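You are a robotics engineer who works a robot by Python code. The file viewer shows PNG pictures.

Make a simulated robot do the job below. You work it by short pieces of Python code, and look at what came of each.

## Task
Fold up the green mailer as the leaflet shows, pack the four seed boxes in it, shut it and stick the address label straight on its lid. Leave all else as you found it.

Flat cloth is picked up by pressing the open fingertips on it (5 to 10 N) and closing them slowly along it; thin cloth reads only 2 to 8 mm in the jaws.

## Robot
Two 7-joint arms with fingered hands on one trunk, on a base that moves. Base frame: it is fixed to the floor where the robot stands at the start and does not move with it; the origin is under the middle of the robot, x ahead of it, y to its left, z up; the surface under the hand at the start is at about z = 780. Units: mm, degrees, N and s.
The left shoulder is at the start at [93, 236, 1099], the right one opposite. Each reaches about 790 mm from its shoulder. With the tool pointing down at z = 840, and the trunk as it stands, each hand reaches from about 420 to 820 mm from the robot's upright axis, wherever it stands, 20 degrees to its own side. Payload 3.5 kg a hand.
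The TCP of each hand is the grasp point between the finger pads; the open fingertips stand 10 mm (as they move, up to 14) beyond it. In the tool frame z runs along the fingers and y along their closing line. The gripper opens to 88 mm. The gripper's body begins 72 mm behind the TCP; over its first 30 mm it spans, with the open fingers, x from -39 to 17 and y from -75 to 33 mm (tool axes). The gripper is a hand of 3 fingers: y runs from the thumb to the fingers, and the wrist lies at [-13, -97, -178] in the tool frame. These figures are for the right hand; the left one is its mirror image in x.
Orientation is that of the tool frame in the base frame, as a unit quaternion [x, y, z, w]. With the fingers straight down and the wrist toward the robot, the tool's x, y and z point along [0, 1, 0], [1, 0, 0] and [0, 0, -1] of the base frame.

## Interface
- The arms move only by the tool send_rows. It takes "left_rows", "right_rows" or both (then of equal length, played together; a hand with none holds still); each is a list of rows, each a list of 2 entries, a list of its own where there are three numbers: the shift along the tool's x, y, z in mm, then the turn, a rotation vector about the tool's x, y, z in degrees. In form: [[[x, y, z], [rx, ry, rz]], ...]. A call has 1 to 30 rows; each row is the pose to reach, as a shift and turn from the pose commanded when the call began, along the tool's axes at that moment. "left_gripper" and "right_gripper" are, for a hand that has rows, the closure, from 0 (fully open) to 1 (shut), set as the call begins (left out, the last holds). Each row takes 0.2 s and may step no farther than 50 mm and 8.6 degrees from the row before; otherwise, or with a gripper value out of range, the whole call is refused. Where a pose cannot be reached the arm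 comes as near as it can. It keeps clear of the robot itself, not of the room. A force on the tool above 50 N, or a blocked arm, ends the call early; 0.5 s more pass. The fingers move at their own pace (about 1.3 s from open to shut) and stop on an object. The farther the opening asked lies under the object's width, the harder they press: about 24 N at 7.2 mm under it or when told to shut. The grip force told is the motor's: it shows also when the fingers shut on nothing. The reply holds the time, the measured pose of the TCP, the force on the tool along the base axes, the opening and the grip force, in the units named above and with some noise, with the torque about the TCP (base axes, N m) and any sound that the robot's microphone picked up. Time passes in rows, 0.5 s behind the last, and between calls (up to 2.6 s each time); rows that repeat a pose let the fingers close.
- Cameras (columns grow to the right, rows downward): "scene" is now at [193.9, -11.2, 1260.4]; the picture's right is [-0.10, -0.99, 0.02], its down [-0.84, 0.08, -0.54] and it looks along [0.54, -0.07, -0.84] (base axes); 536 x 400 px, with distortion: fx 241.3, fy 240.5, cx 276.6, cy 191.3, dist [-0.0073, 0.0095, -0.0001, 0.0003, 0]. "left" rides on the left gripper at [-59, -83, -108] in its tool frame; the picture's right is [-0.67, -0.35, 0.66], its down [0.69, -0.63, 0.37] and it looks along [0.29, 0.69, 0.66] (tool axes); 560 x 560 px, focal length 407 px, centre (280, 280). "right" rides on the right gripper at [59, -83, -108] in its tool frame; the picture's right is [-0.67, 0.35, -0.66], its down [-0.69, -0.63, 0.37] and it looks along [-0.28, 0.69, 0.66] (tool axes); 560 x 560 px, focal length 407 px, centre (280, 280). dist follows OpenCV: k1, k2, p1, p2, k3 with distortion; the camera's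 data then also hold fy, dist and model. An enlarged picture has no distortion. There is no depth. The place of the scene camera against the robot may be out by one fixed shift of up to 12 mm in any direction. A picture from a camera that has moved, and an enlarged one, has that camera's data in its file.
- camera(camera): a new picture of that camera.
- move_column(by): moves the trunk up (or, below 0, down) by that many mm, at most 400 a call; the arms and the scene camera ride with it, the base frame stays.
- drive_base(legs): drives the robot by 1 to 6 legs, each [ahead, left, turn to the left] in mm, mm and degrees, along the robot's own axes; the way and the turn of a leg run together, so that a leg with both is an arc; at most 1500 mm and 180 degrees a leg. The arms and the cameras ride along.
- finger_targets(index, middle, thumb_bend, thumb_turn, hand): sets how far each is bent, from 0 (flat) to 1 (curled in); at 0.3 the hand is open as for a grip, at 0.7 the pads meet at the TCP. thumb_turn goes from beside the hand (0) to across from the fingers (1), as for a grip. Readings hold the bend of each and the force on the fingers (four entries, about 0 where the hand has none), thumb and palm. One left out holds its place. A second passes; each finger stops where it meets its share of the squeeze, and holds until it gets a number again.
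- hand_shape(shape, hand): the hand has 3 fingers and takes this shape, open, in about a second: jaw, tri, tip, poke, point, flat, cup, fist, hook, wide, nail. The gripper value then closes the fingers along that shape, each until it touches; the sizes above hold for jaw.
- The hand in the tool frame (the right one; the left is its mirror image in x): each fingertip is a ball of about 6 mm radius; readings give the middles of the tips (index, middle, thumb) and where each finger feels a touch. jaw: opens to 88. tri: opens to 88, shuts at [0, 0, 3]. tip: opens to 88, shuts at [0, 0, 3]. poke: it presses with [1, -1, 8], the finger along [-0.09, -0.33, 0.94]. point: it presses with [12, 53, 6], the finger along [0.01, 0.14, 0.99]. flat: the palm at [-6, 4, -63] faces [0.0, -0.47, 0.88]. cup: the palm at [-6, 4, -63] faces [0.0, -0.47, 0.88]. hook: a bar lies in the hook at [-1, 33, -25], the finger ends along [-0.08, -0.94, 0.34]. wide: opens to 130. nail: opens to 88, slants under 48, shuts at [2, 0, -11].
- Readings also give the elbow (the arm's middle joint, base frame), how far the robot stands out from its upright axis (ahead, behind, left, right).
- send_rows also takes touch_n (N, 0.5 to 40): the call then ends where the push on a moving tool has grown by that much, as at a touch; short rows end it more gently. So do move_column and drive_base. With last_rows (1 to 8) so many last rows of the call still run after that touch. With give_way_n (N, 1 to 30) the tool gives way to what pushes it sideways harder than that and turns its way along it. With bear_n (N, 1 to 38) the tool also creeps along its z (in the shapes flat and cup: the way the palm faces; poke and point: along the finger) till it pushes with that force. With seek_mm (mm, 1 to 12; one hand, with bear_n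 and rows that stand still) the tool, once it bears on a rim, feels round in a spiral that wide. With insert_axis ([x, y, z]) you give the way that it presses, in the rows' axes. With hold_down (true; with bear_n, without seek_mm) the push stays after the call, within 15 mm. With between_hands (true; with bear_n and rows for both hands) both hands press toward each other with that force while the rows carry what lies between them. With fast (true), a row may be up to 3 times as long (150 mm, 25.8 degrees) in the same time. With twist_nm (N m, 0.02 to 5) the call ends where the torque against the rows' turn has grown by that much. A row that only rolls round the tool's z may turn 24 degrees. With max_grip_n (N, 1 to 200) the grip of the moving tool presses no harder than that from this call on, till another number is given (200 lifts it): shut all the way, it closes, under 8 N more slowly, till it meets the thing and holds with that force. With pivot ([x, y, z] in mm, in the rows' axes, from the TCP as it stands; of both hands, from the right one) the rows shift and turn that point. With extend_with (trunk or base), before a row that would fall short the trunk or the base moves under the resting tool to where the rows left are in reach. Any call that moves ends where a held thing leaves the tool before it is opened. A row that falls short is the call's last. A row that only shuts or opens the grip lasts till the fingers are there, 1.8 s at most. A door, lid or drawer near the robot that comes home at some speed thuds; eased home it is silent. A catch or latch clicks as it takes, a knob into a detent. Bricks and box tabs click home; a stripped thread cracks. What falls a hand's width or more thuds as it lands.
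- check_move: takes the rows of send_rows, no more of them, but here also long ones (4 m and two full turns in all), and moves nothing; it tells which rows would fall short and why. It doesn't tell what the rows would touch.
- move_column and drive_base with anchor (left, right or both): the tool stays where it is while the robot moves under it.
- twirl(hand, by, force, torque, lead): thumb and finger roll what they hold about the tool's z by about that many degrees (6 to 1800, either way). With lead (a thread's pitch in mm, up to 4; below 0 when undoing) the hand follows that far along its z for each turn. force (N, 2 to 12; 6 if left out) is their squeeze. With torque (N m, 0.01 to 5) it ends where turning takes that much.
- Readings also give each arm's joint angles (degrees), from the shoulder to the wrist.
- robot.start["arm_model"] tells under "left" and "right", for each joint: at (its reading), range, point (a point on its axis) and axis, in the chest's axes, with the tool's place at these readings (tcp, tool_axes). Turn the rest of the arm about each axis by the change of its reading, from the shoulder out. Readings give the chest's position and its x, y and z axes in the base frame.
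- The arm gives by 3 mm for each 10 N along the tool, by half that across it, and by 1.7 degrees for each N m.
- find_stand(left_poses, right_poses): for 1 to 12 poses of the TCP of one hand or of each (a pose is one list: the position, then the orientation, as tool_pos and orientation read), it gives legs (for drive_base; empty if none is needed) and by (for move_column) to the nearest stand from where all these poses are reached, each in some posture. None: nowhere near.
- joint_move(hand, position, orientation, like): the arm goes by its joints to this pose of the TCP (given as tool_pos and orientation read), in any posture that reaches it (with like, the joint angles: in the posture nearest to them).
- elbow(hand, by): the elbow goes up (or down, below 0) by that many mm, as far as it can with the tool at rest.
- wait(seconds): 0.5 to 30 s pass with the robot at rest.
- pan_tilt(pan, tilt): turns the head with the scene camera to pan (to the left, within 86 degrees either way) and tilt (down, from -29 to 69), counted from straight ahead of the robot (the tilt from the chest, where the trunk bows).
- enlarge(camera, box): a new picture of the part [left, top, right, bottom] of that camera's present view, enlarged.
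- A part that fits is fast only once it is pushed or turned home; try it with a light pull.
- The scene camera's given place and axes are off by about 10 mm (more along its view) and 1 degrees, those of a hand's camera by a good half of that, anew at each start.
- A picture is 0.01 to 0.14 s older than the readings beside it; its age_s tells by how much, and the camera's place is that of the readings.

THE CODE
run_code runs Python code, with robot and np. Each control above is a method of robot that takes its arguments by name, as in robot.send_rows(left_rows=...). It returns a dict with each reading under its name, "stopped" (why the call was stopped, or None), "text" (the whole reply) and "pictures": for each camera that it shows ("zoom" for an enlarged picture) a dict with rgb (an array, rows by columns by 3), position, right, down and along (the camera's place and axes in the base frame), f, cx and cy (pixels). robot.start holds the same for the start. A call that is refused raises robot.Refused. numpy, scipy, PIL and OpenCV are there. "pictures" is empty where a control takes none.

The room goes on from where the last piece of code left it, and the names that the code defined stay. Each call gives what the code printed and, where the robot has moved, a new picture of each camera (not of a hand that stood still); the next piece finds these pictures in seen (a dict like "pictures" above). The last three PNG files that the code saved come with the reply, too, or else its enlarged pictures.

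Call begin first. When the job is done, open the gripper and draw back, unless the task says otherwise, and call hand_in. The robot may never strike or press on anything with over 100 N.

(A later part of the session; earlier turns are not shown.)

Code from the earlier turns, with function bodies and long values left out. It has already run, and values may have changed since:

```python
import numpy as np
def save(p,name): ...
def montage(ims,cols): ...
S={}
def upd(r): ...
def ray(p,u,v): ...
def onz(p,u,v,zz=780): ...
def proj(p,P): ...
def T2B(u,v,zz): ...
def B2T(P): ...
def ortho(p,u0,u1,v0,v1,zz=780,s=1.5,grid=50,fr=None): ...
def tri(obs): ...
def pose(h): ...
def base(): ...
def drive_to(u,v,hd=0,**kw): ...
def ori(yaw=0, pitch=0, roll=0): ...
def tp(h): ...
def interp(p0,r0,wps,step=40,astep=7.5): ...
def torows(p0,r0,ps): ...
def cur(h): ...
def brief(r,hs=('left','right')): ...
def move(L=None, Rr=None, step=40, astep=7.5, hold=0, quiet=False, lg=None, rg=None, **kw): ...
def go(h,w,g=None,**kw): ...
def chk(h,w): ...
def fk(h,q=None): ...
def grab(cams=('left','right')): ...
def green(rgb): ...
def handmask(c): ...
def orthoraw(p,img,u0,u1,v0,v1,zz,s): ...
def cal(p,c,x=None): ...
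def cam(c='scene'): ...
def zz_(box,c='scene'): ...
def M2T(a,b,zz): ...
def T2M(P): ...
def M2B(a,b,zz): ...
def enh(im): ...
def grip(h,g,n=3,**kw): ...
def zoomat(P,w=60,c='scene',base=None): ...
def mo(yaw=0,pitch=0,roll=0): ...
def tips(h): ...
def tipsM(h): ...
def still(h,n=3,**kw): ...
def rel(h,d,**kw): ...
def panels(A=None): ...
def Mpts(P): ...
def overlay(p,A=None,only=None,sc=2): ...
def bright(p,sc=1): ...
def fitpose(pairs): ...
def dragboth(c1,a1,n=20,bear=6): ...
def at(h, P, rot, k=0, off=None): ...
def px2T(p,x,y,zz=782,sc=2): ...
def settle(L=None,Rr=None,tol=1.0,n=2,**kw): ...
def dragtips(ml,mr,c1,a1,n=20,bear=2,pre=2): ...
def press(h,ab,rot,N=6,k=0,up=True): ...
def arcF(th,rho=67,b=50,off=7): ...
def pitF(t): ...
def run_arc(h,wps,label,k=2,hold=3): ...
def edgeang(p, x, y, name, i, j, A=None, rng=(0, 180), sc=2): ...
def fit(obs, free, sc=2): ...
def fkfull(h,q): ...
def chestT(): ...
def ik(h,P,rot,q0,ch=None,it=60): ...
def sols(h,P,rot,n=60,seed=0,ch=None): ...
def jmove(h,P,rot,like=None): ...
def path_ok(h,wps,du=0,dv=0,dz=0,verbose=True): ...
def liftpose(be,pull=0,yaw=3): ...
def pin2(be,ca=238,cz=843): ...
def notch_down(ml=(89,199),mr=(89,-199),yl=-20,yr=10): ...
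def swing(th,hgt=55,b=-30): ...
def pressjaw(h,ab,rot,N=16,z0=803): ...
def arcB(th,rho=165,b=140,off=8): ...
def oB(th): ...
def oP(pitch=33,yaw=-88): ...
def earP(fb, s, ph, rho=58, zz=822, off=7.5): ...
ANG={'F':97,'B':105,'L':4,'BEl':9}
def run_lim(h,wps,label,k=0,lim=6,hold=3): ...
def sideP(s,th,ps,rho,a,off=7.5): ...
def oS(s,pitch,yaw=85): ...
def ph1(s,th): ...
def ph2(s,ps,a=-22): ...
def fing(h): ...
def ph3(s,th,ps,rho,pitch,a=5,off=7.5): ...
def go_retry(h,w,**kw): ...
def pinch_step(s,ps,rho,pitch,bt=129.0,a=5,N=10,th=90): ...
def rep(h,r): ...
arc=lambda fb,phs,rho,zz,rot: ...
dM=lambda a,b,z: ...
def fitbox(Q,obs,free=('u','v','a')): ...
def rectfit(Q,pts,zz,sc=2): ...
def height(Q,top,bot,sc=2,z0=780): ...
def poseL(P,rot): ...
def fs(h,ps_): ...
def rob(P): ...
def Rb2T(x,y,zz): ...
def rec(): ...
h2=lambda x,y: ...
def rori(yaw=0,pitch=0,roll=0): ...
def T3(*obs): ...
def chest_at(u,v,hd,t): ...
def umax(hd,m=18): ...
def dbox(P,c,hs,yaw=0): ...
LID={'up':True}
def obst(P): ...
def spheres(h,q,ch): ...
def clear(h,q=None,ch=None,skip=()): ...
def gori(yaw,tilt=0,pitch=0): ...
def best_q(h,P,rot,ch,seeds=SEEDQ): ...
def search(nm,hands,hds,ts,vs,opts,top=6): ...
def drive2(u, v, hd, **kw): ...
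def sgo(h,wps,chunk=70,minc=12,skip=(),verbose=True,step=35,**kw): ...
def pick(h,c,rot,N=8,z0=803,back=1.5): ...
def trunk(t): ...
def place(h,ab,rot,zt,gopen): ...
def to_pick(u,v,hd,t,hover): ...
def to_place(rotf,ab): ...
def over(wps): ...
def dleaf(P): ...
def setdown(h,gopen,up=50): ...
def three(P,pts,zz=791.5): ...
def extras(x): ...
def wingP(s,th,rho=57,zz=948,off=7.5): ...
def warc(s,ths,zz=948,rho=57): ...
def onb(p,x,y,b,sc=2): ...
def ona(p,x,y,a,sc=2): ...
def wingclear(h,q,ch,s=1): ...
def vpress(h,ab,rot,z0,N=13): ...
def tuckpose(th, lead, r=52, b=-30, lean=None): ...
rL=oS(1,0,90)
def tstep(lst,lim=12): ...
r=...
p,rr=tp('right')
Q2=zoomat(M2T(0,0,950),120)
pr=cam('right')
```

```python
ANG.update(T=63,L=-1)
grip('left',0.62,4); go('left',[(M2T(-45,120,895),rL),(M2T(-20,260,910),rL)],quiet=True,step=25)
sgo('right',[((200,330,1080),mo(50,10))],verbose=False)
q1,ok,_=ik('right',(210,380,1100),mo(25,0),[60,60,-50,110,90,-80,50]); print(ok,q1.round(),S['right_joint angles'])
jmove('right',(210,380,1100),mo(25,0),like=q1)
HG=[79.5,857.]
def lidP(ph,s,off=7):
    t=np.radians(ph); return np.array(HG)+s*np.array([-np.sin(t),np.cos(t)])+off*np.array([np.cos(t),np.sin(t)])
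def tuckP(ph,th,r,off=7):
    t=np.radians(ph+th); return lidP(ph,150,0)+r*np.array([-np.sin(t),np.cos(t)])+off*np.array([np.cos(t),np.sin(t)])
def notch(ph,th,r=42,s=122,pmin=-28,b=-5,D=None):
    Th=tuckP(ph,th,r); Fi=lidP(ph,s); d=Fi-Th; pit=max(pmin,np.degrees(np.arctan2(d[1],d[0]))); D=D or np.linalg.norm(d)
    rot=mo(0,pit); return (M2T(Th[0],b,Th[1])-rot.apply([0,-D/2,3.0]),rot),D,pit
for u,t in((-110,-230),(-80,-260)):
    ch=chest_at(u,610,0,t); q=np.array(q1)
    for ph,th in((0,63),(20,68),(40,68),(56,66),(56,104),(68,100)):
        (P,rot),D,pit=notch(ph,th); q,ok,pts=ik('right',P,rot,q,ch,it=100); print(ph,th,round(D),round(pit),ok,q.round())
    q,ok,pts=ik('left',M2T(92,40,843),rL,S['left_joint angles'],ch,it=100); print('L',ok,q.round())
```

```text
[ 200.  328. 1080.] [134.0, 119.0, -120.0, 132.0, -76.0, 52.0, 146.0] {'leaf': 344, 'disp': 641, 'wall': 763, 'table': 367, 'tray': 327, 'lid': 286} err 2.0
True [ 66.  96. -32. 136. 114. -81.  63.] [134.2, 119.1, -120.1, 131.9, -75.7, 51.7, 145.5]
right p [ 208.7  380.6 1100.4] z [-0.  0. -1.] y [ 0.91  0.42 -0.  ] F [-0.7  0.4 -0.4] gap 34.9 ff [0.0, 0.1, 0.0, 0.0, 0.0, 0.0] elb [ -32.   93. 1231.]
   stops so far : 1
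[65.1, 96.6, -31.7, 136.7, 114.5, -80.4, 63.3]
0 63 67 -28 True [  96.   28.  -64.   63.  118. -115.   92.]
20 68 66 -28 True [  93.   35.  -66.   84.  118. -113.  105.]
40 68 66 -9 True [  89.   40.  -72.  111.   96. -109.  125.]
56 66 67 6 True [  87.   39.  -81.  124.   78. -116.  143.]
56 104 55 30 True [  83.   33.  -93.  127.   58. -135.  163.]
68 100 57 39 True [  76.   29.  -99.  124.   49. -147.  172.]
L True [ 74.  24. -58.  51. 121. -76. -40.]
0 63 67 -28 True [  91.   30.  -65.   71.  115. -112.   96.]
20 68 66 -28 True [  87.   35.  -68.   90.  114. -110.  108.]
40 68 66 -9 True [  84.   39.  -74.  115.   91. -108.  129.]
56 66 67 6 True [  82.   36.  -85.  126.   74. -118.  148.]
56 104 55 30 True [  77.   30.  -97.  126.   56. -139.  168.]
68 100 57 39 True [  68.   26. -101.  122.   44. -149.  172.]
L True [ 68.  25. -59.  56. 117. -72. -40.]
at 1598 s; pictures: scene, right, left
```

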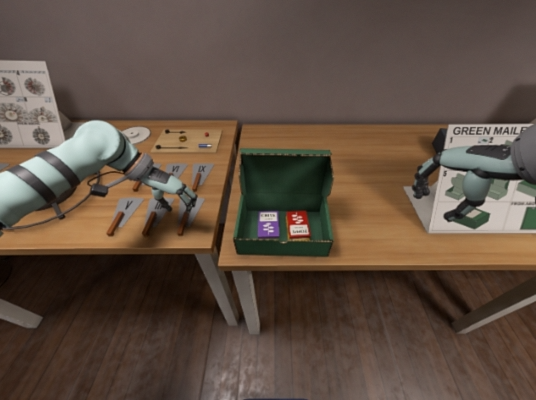

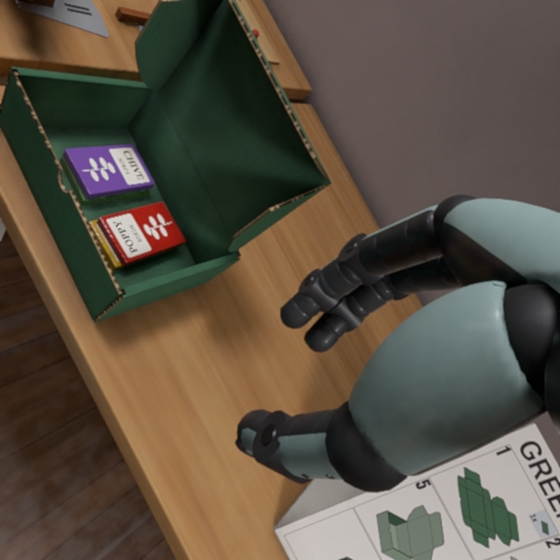

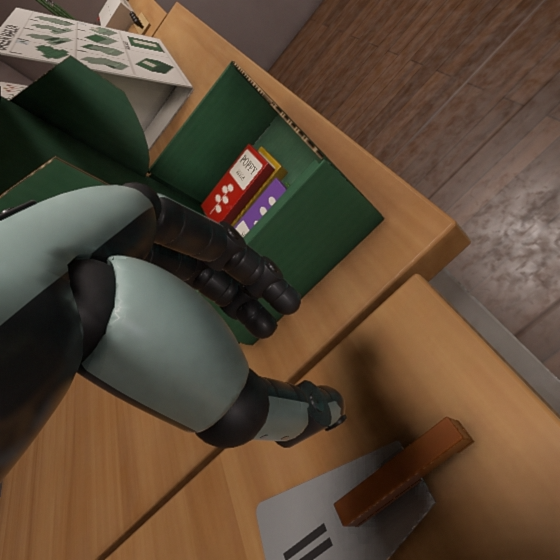

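```python
def notch(ph,th,r=42,s=122,pmin=-28,pmax=90,b=-5,D=None,yaw=18):
    Th=tuckP(ph,th,r); Fi=lidP(ph,s); d=Fi-Th; L_=np.linalg.norm(d); pit=np.clip(np.degrees(np.arctan2(d[1],d[0])),pmin,pmax)
    d=L_*np.array([np.cos(np.radians(pit)),np.sin(np.radians(pit))]); hz=d[0]/np.cos(np.radians(yaw)); pit=np.degrees(np.arctan2(d[1],hz)); D=D or np.hypot(hz,d[1])
    rot=mo(yaw,pit); return (M2T(Th[0],b-10,Th[1])-rot.apply([0,-D/2,3.0]),rot),D,pit
for u,v,t in((-130,640,-230),(-130,680,-200)):
    ch=chest_at(u,v,0,t); q=np.array(q1); print(u,v,t)
    for ph,th in((0,63),(20,68),(40,68),(56,66),(56,104),(68,100)):
        (P,rot),D,pit=notch(ph,th); q,ok,pts=ik('right',P,rot,q,ch,it=100); print(ph,th,round(D),round(pit),ok,q.round())
    q,ok,pts=ik('left',M2T(92,40,843),oS(1,0,80),S['left_joint angles'],ch,it=100); print('L',ok,q.round())
```

```text
-130 640 -230
0 63 70 -27 True [  94.   29.  -59.   59.  114. -113.   67.]
20 68 69 -27 True [  89.   37.  -61.   82.  115. -112.   81.]
40 68 70 -9 True [  79.   45.  -61.  111.   90. -101.   94.]
56 66 70 5 True [ 69.  47. -63. 126.  66. -99. 103.]
56 104 57 28 True [ 56.  48. -68. 132.  25. -91. 106.]
68 100 59 37 True [ 49.  47. -73. 130.   2. -87. 111.]
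L True [ 77.  19. -59.  45. 115. -69. -33.]
-130 680 -200
0 63 70 -27 True [  96.   38.  -58.   67.  121. -117.   70.]
20 68 69 -27 True [  92.   46.  -60.   88.  121. -115.   82.]
40 68 70 -9 True [  81.   54.  -56.  117.   97. -103.   92.]
56 66 70 5 True [ 70.  57. -57. 132.  72. -99. 100.]
56 104 57 28 True [ 54.  57. -59. 139.  30. -89. 102.]
68 100 59 37 True [ 45.  56. -64. 139.   5. -84. 105.]
L True [ 82.  18. -60.  49. 113. -69. -26.]
at 1598 s; pictures: none, as the robot has not moved
```

```python
drive2(-130,630,0); upd(robot.pan_tilt(pan=0,tilt=45))
Q2=zoomat(M2T(0,0,900),120)
grip('left',1.0,6,max_grip_n=6)
go('left',[(M2T(30,290,920),oS(1,12,85))],quiet=True)
gD=lambda D:float(np.clip((99.5-D)/86,0,1))
(P,rot),D,pit=notch(0,63); grip('right',gD(D),4,max_grip_n=10)
sgo('right',[((330,480,1110),mo(20,-5)),(P+dM(0,0,55),rot)],chunk=90,verbose=False,skip=('lid',)); settle(Rr=(P+dM(0,0,55),rot))
Q2=zoomat(M2T(0,0,900),120); save(overlay(Q2),'b.png')
def nstep(lst,lim=6,**kw):
    r=go_retry('right',[notch(*x,D=DD[0],**kw)[0] for x in lst],quiet=True,step=10,astep=5,hold=3,touch_n=lim)
    print(lst[-1],tipsM('right')[:,[0,2]].tolist(),S['right_finger forces'],'F',B2T(S['right_mean force']).round(1),'L',B2T(S['left_mean force']).round(1)); extras(r); return r
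DD=[D]
r=nstep([(0,63)])
if not r['stopped']: r=nstep([(8,66),(16,68),(23,68),(30,68)])
ANG.update(L=32,T=68)
Q2=zoomat(M2T(0,0,900),120); save(overlay(Q2),'c.png'); pl=cam('left'); save(overlay(pl),'a.png')
```

```text
drive None (array([-126.80311204,  629.45394651]), np.float64(0.0))
[ 456.  581. 1078.] [101.0, 30.0, -62.0, 57.0, 122.0, -115.0, 68.0] {'leaf': 326, 'disp': 635, 'wall': 462, 'table': 344, 'tray': 266} err 4.8
(0, 63) [[101.6, 999.7], [106.9, 1001.1], [43.7, 1032.9]] [0.1, 0.0, 0.0, 0.1, 1.2, 0.0] F [-0.2  0.1  1.4] L [ 0.  -0.1  0.1]
(30, 68) [[21.6, 968.1], [24.0, 968.2], [-34.4, 988.7]] [1.9, 0.0, 0.0, 0.1, 0.7, 0.0] F [ 1.1 -0.3  2.3] L [ 0.2 -0.  -0.1]
at 1620 s; pictures: scene, right, left, b.png, c.png, a.png
```

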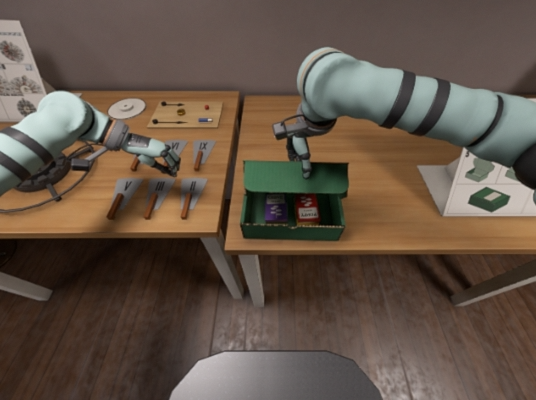

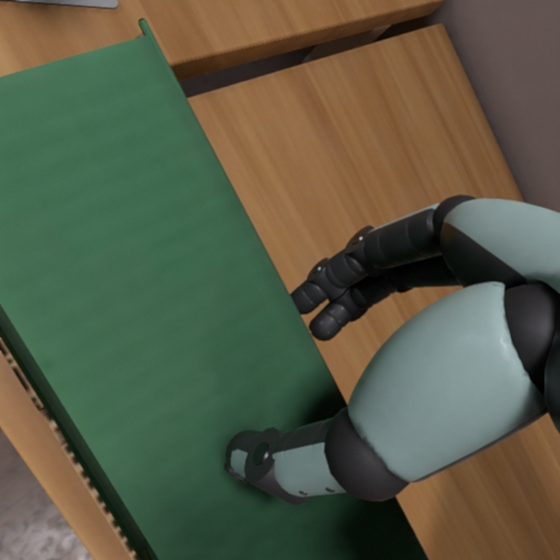

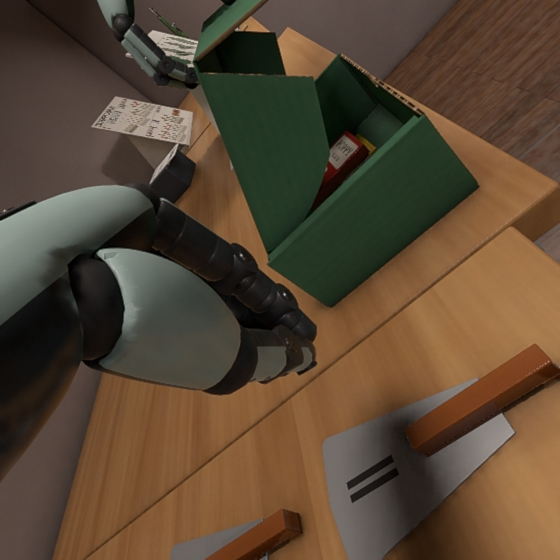

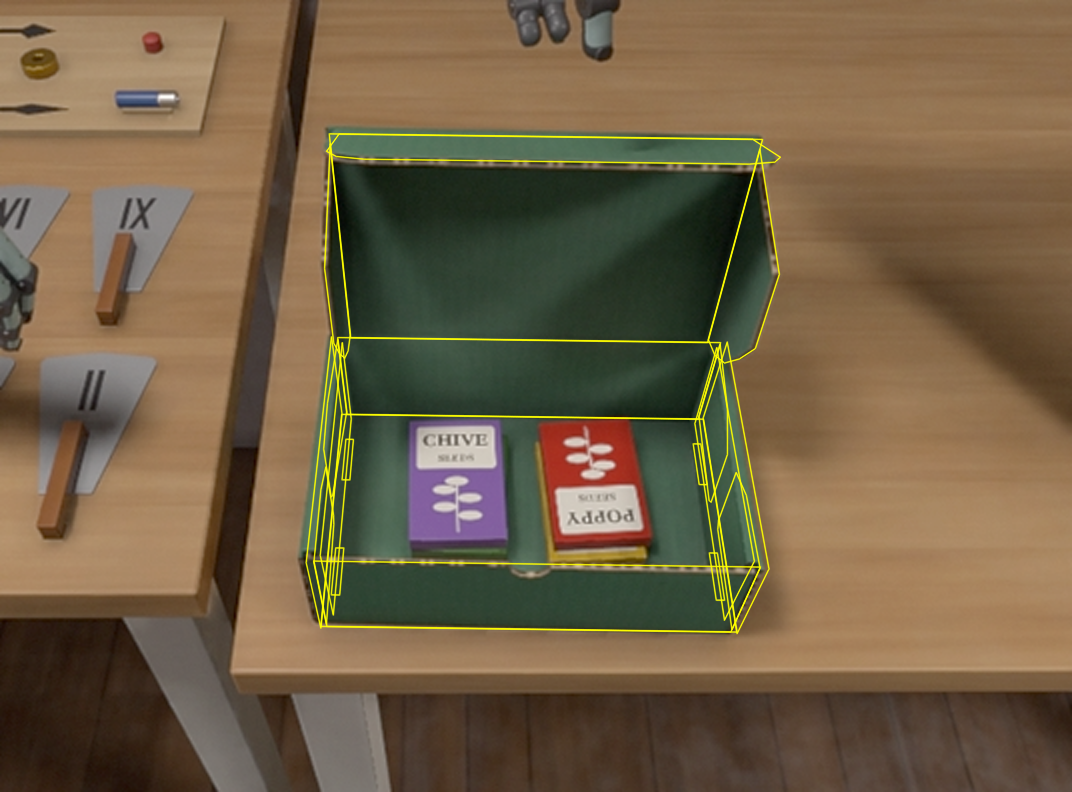

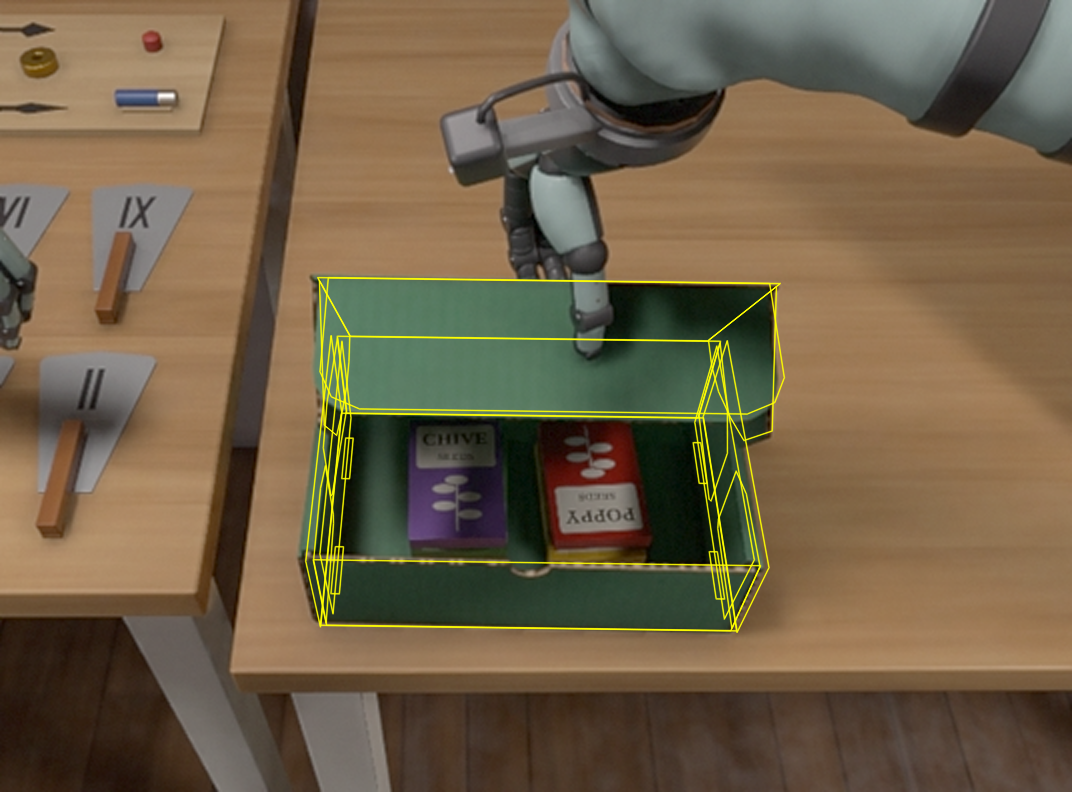

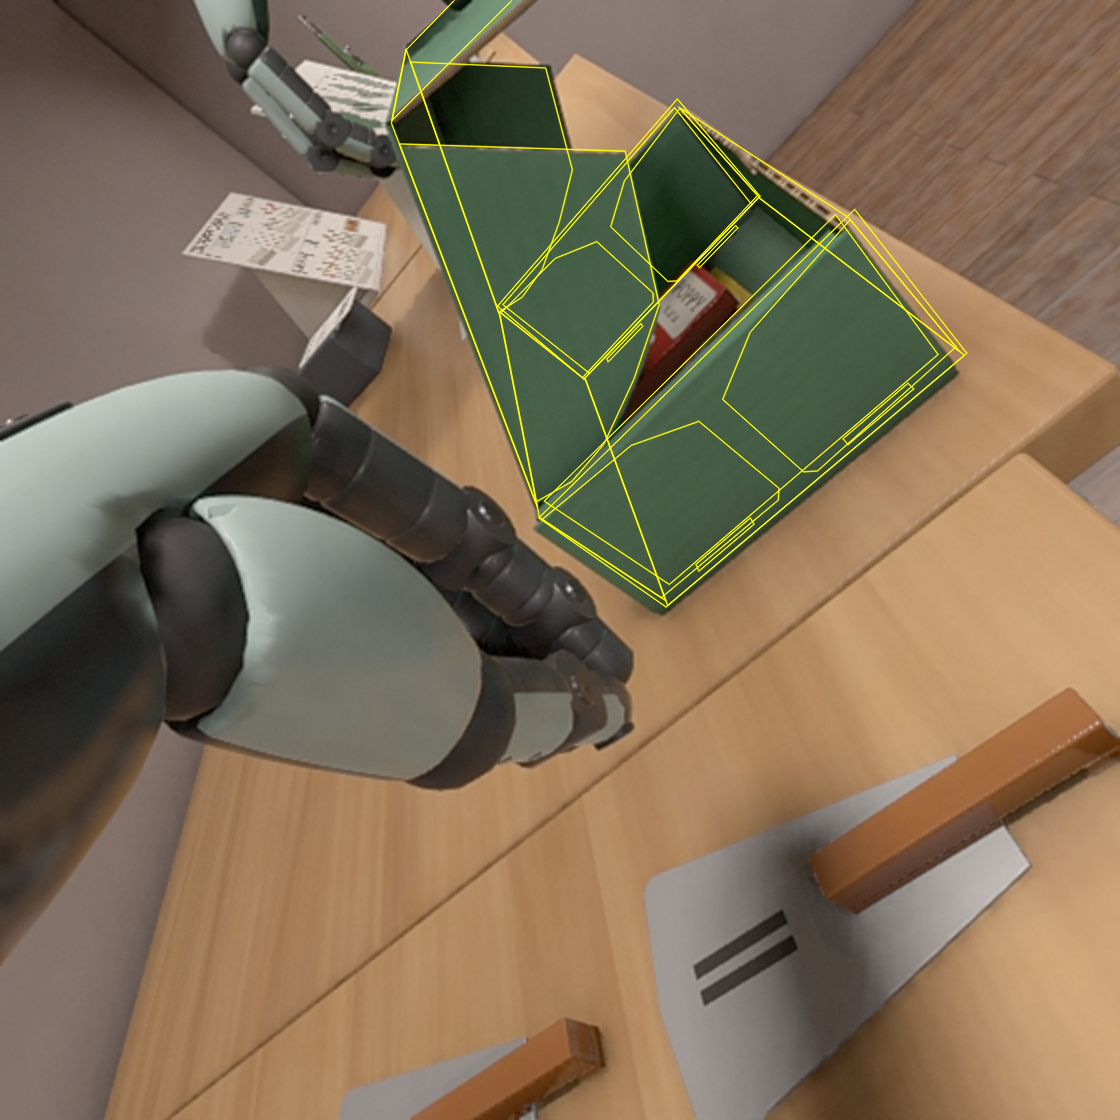

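```python
ps=[cam(c) for c in ('scene','left','right')]
save(bright(ps[0]['rgb']) if False else overlay(ps[0]),'a.png') if False else None
import inspect
print(tipsM('right'),tipsM('left'))
```

```text
[[ 21.6   7.9 968.1]
 [ 24.   -6.5 968.2]
 [-34.4 -17.2 988.7]] [[ 25.3 285.6 919.3]
 [ 38.2 290.5 918.8]
 [ 29.2 291.3 919.3]]
at 1620 s; pictures: none, as the robot has not moved
```

```python
save(bright(ps[0],2),'a.png'); save(bright(ps[1],2),'b.png'); save(bright(ps[2],2),'c.png')
```

```text
at 1620 s; pictures: a.png, b.png, c.png
```

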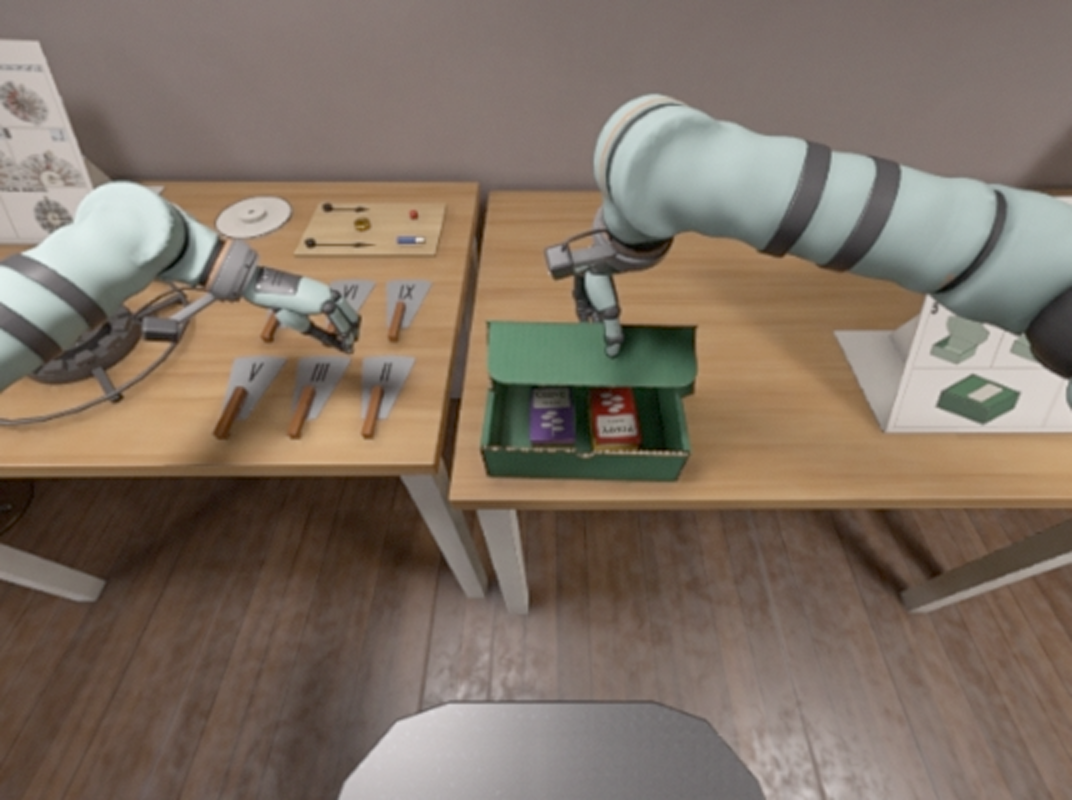

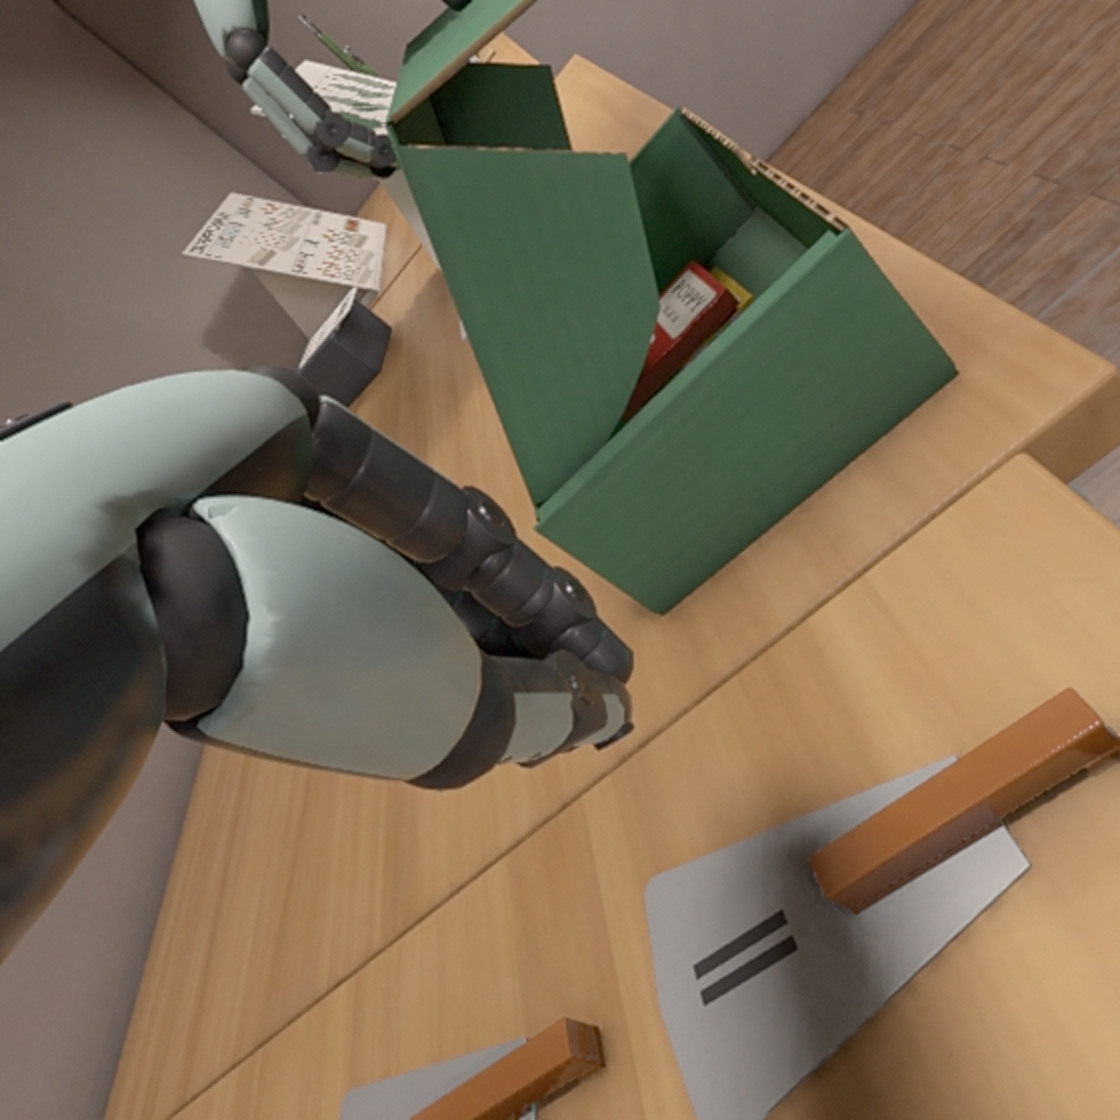

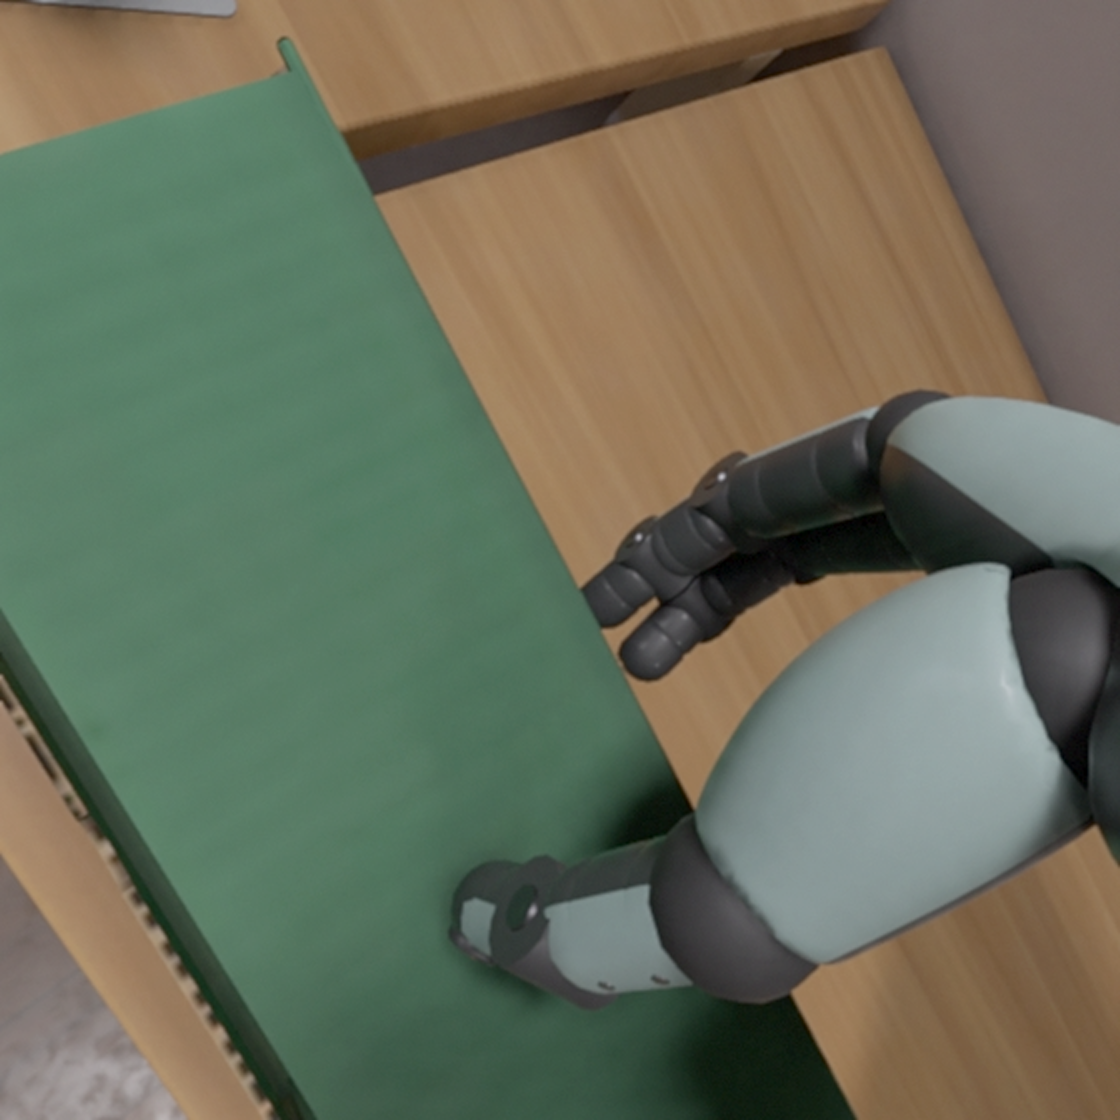

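```python
r=nstep([(34,68),(38,68),(43,68)])
p=cam('scene'); z1=zoomat(M2T(0,-110,870),45,base=p); z2=zoomat(M2T(0,110,870),45,base=p)
save(montage([bright(z2),bright(z1)],2),'a.png'); print(z1['rgb'].shape)
```

```text
(43, 68) [[-2.0, 952.8], [0.4, 952.4], [-60.9, 960.3]] [1.1, 0.0, 0.0, 0.0, 1.3, 0.0] F [-0.1 -0.9  2. ] L [ 0.1 -0.2 -0.2]
(396, 536, 3)
at 1622 s; pictures: scene, right, a.png
```

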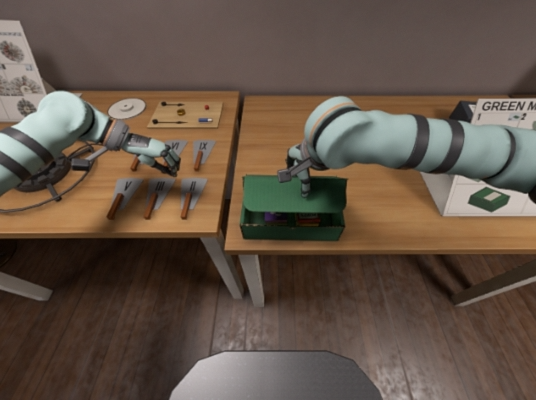

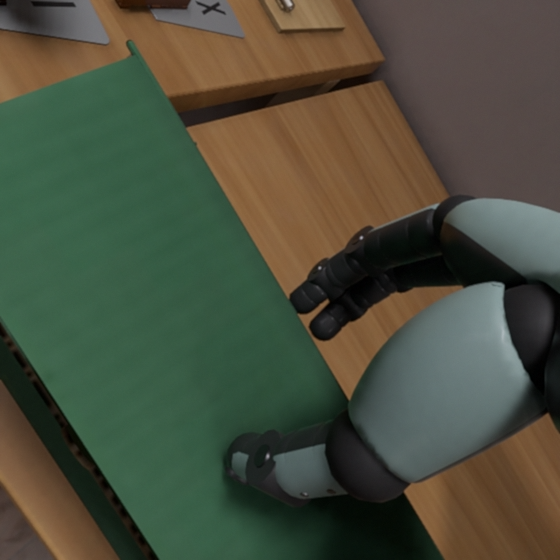

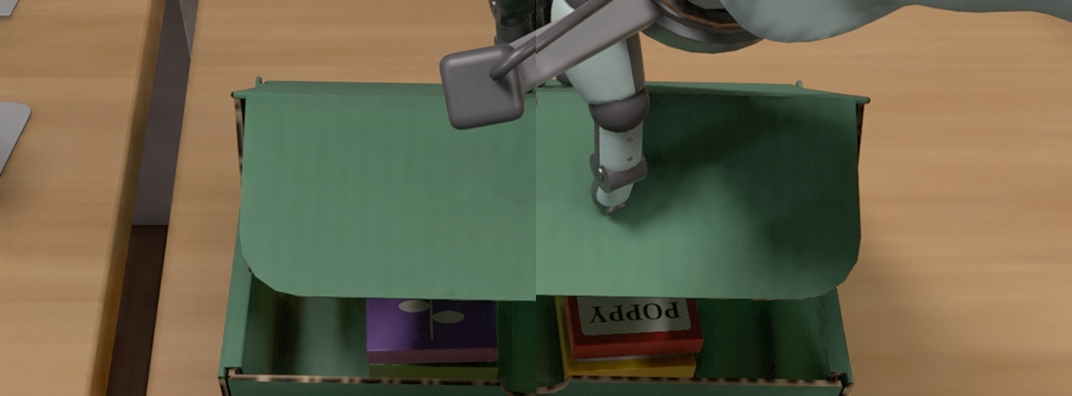

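```python
r=nstep([(47,68),(50,68),(53,68)])
pl=cam('left'); ps=cam('scene')
ANG['L']=53; ANG['T']=68
save(overlay(pl,only=['F','B','L','T','Wl','Sl']),'a.png'); save(overlay(ps,only=['F','B','L','T','Wl','Sl'],sc=2),'b.png')
```

```text
(53, 68) [[-16.8, 937.1], [-14.3, 936.4], [-76.0, 933.8]] [1.1, 0.5, 0.1, 0.0, 0.7, 0.1] F [0.5 0.6 1.8] L [ 0.1 -0.2 -0.3]
at 1624 s; pictures: scene, right, a.png, b.png
```

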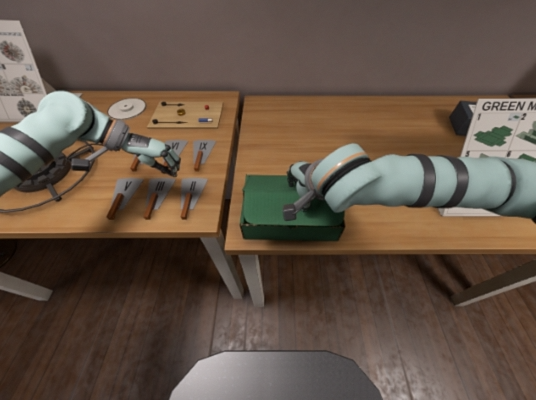

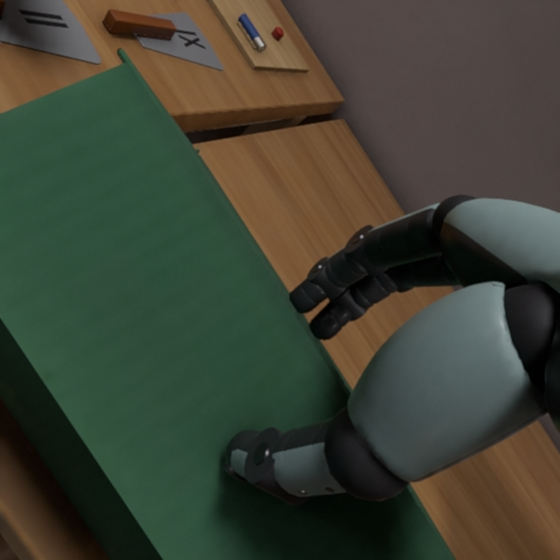

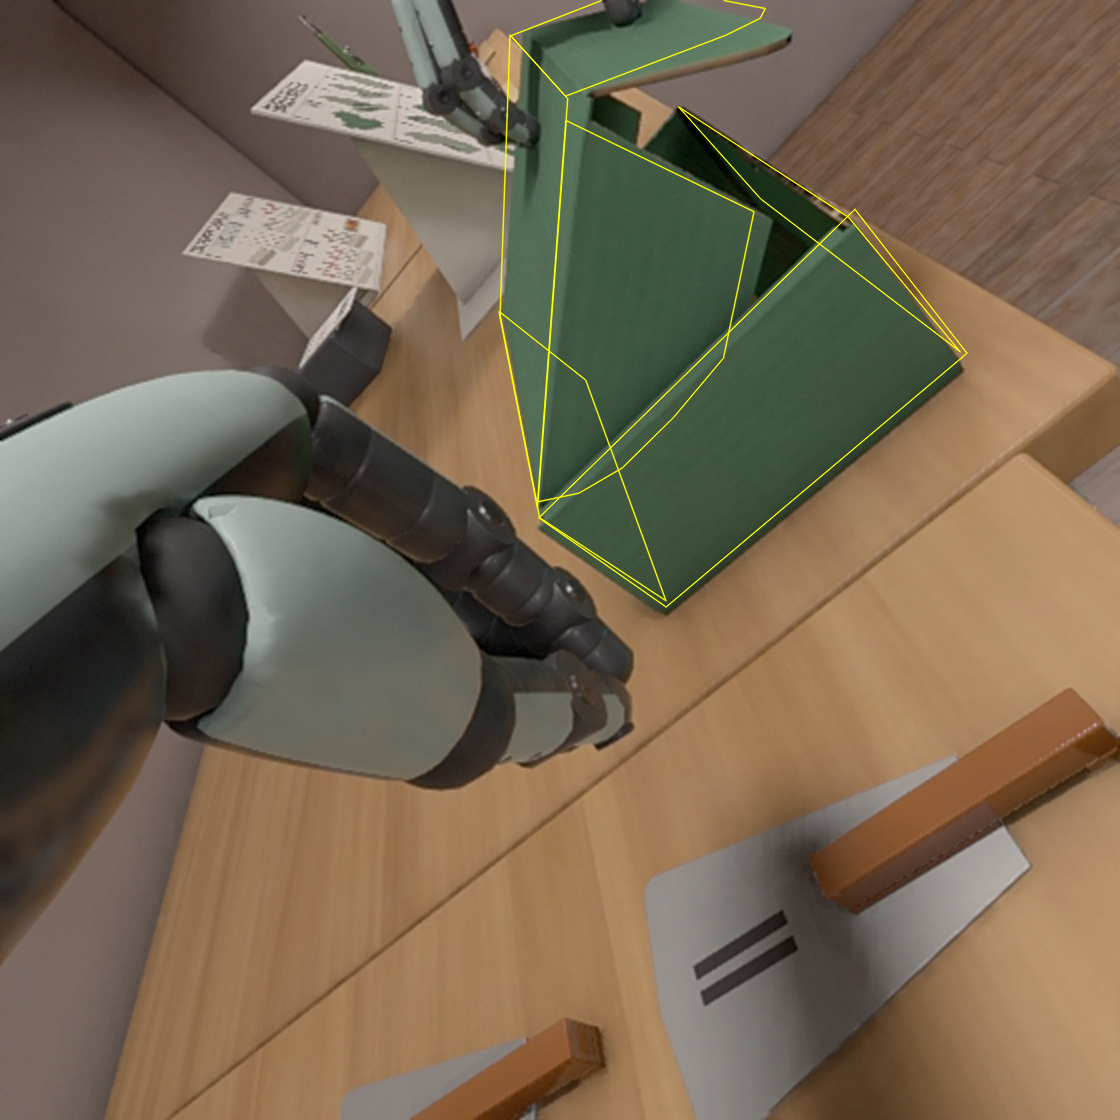

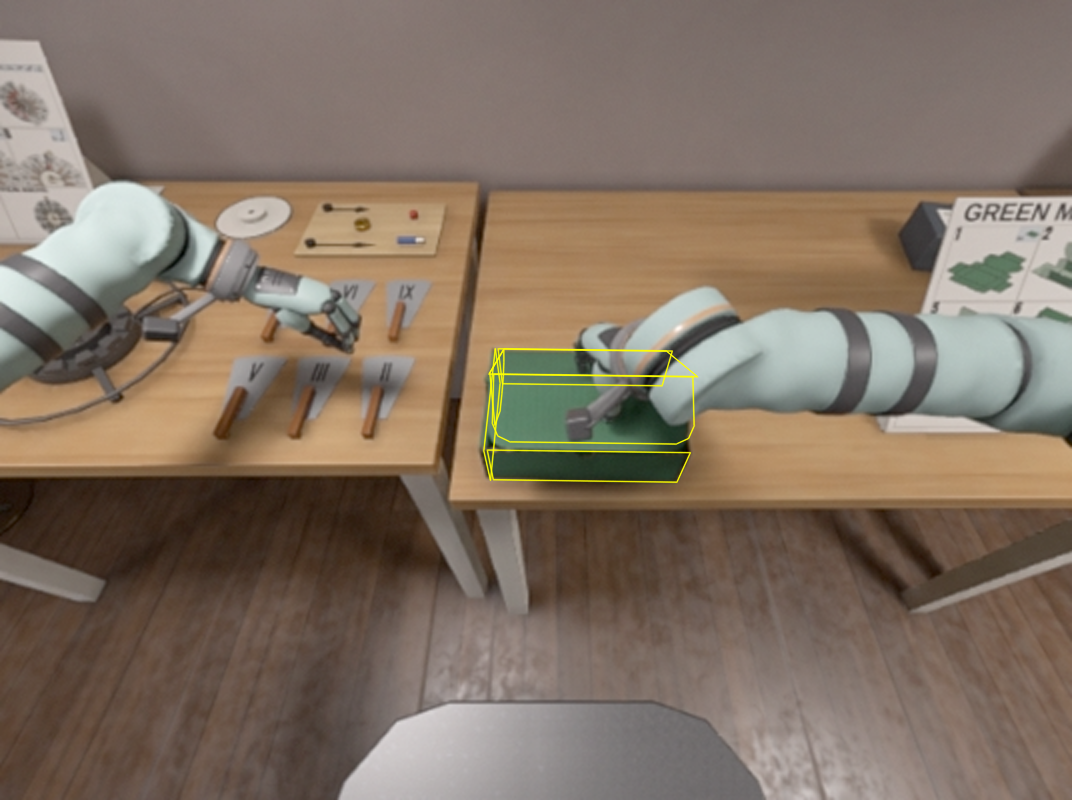

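```python
fit([(pl,'L',2,586,96),(pl,'L',1,528,38),(pl,'T',5,790,38),(pl,'Wl',5,772,218)],['L','T'])
w1=(M2T(100,220,880),oS(1,5,85)); w2=(M2T(100,150,846),oS(1,0,88)); w3=(M2T(100,45,843),oS(1,0,90))
for w in (w1,w2,w3):
    print(w[1].apply(np.array(S['left_fingertips'])).round(1).tolist(), T2M(w[0]+w[1].apply([-59,-83,-108])).round())
```

```text
{'L': np.float64(56.0), 'T': np.float64(69.3)} res [ 3.   2.3 -1.8 -0.9 -2.6  0.1 -2.   2.6]
[[-4.1, -5.8, -2.1], [8.9, -1.0, -2.2], [-0.1, -0.2, -1.5]] [ 33. 307. 980.]
[[-4.4, -5.4, -2.6], [8.8, -1.3, -2.3], [-0.1, -0.1, -1.5]] [ 38. 231. 954.]
[[-4.5, -5.3, -2.6], [8.8, -1.6, -2.3], [-0.1, -0.1, -1.5]] [ 41. 128. 951.]
at 1624 s; pictures: none, as the robot has not moved
```

```python
LID['up']=False
ok=sgo('left',[w1,w2],chunk=60,minc=-100,touch_n=4)
if ok: ok=sgo('left',[w3],chunk=60,minc=-100,touch_n=3)
print(tipsM('left'))
```

```text
[445. 842. 899.] [62.0, 52.0, -47.0, 66.0, 139.0, -85.0, -47.0] {'leaf': 641, 'disp': 874, 'wall': 489, 'table': 176, 'tray': 158} err 1.9
[481. 806. 879.] [69.0, 41.0, -50.0, 51.0, 134.0, -85.0, -49.0] {'leaf': 600, 'disp': 824, 'wall': 455, 'table': 158, 'tray': 118} err 2.2
[478. 772. 864.] [70.0, 37.0, -52.0, 52.0, 129.0, -82.0, -47.0] {'leaf': 561, 'disp': 786, 'wall': 456, 'table': 143, 'tray': 83} err 1.0
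[478. 737. 848.] [72.0, 31.0, -54.0, 46.0, 126.0, -82.0, -48.0] {'leaf': 523, 'disp': 747, 'wall': 452, 'table': 126, 'tray': 51} err 1.6
[478. 685. 846.] [75.0, 24.0, -57.0, 41.0, 125.0, -79.0, -47.0] {'leaf': 470, 'disp': 696, 'wall': 449, 'table': 126, 'tray': 48} err 0.9
[477. 632. 844.] [78.0, 15.0, -57.0, 33.0, 123.0, -78.0, -48.0] {'leaf': 416, 'disp': 645, 'wall': 449, 'table': 122, 'tray': 45} err 1.3
[[ 94.5  39.5 841.2]
 [107.8  43.3 841.6]
 [ 98.9  44.7 842.3]]
at 1638 s; pictures: scene, left
```

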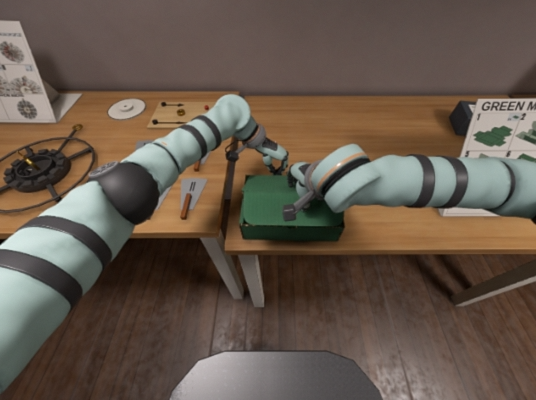

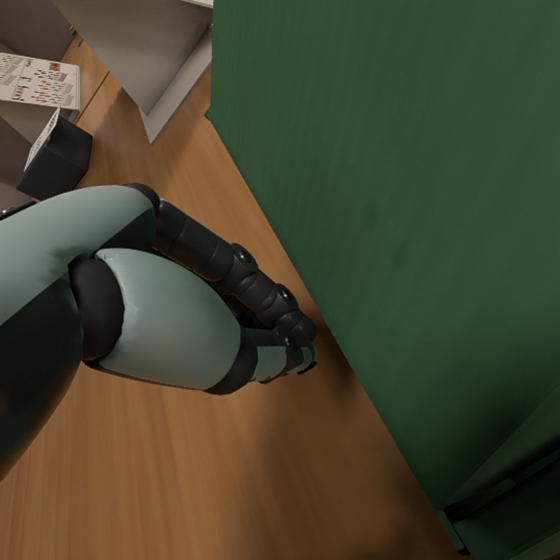

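```python
w4=(M2T(98,8,843),oS(1,4,90))
r=chk('left',w4)
ok=sgo('left',[w4],chunk=60,minc=-100,touch_n=3)
if ok:
    r=go('left',(M2T(91,8,843),oS(1,4,90)),step=1.5,touch_n=0.8,hold=2)
print(tipsM('left'))
```

```text
every row is in reach
left fingertips at the last pose, as now bent (base frame): [[652.0, 381.0, 838.0], [666.0, 378.0, 837.0], [659.0, 385.0, 838.0]]
[476. 594. 842.] [81.0, 7.0, -53.0, 20.0, 125.0, -78.0, -55.0] {'leaf': 386, 'disp': 617, 'wall': 449, 'table': 120, 'tray': 43} err 1.8
left p [467.1 596.4 842.9] z [ 0.   -0.07 -1.  ] y [-0.01 -1.    0.07] F [0.2 0.2 0.1] gap 0.0 ff [0.0, 0.0, 0.1, 0.1, 0.1, 0.1] elb [ 226.  836. 1069.]
   left_mean force : [-0.57, 0.77, 0.13]
   right_mean force : [0.03, 0.22, 1.61]
   right_touch : [[6.3, 28.9, 6.9], None, [-1.4, -29.3, 6.6]]
   left joints allow a turn about the tool's z of : [0.0, -40.0]
   stops so far : 1
[[ 85.1   3.9 840.6]
 [ 98.4   7.7 840.7]
 [ 89.5   9.1 841.4]]
at 1642 s; pictures: scene, left
```

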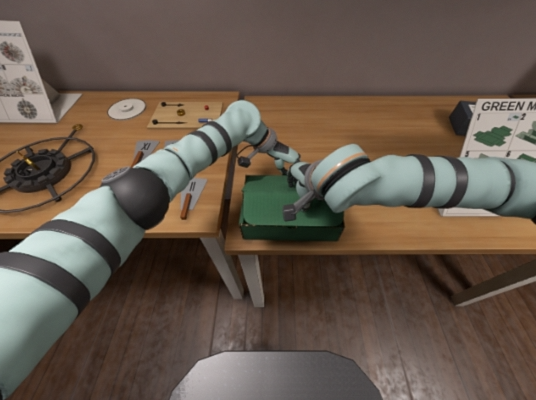

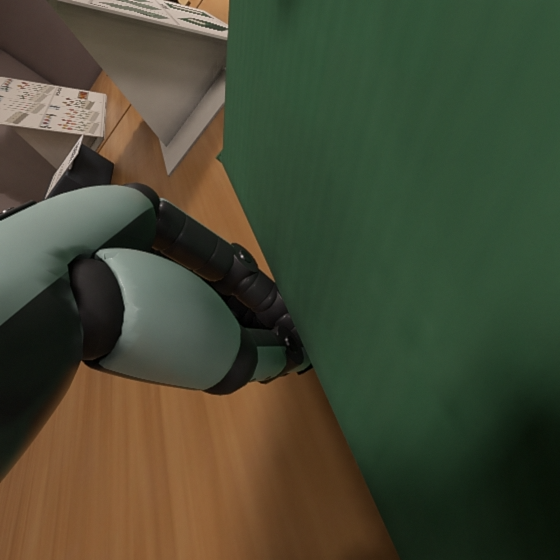

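```python
for th in (68,80,90,98,104,108): print(th,np.round(notch(53,th)[1:],1))
def nst(ph,th,lim=8,**kw):
    w,D,pit=notch(ph,th,**kw); g=None
    if abs(D-DD[0])>=3.2: DD[0]=D; g=gD(D)
    w=notch(ph,th,D=DD[0],**kw)[0]
    r=go_retry('right',[w],g=g,quiet=True,step=4,astep=2.5,hold=3,touch_n=lim)
    print((ph,th),'D',round(DD[0],1),tipsM('right')[:,[0,2]].tolist(),S['right_finger forces'],'F',B2T(S['right_mean force']).round(1),'L',B2T(S['left_mean force']).round(1),S['left_finger forces'],r['stopped']); extras(r); return r
r=nst(53,80)
if not r['stopped']: r=nst(53,90)
```

```text
68 [69.7  3.6]
80 [66.4 10.6]
90 [63.  16.7]
98 [60.  21.6]
104 [57.5 25.4]
108 [55.8 28. ]
(53, 80) D 66.4 [[-16.4, 934.4], [-12.6, 934.5], [-78.0, 921.0]] [0.0, 0.0, 0.0, 0.1, 2.5, 0.0] F [-1.7 -0.3  1.4] L [0.1 0.1 0.1] [0.6, 0.1, 0.0, 0.1, 0.0, 0.1] None
(53, 90) D 63.0 [[-15.3, 936.1], [-10.8, 935.8], [-72.4, 919.1]] [0.0, 0.0, 0.0, 0.0, 3.4, 0.0] F [-2.3  1.4  2. ] L [2.  0.1 0.2] [2.2, 0.0, 0.0, 0.0, 0.0, 0.1] None
at 1645 s; pictures: scene, right
```

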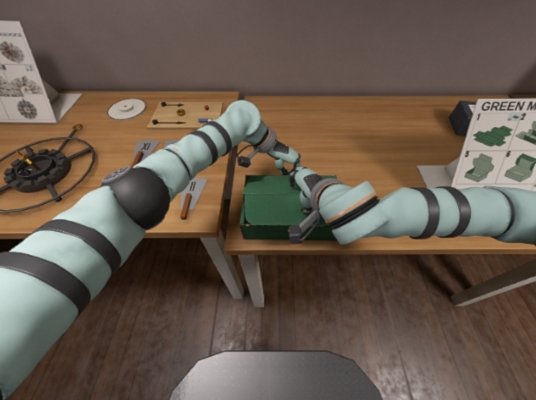

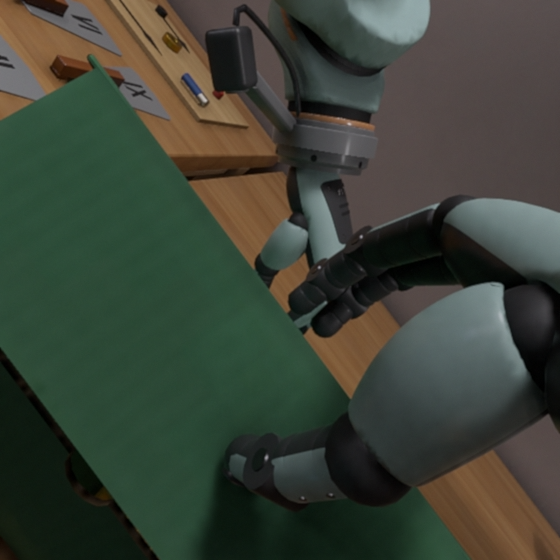

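```python
pr=cam('right'); ps=cam('scene'); zs=zoomat(M2T(-60,90,880),40,base=ps)
ANG['L']=57; ANG['T']=88
save(overlay(pr,only=['F','L','T']),'a.png'); save(overlay(zs,only=['F','L','T']),'b.png')
```

```text
at 1645 s; pictures: a.png, b.png
```

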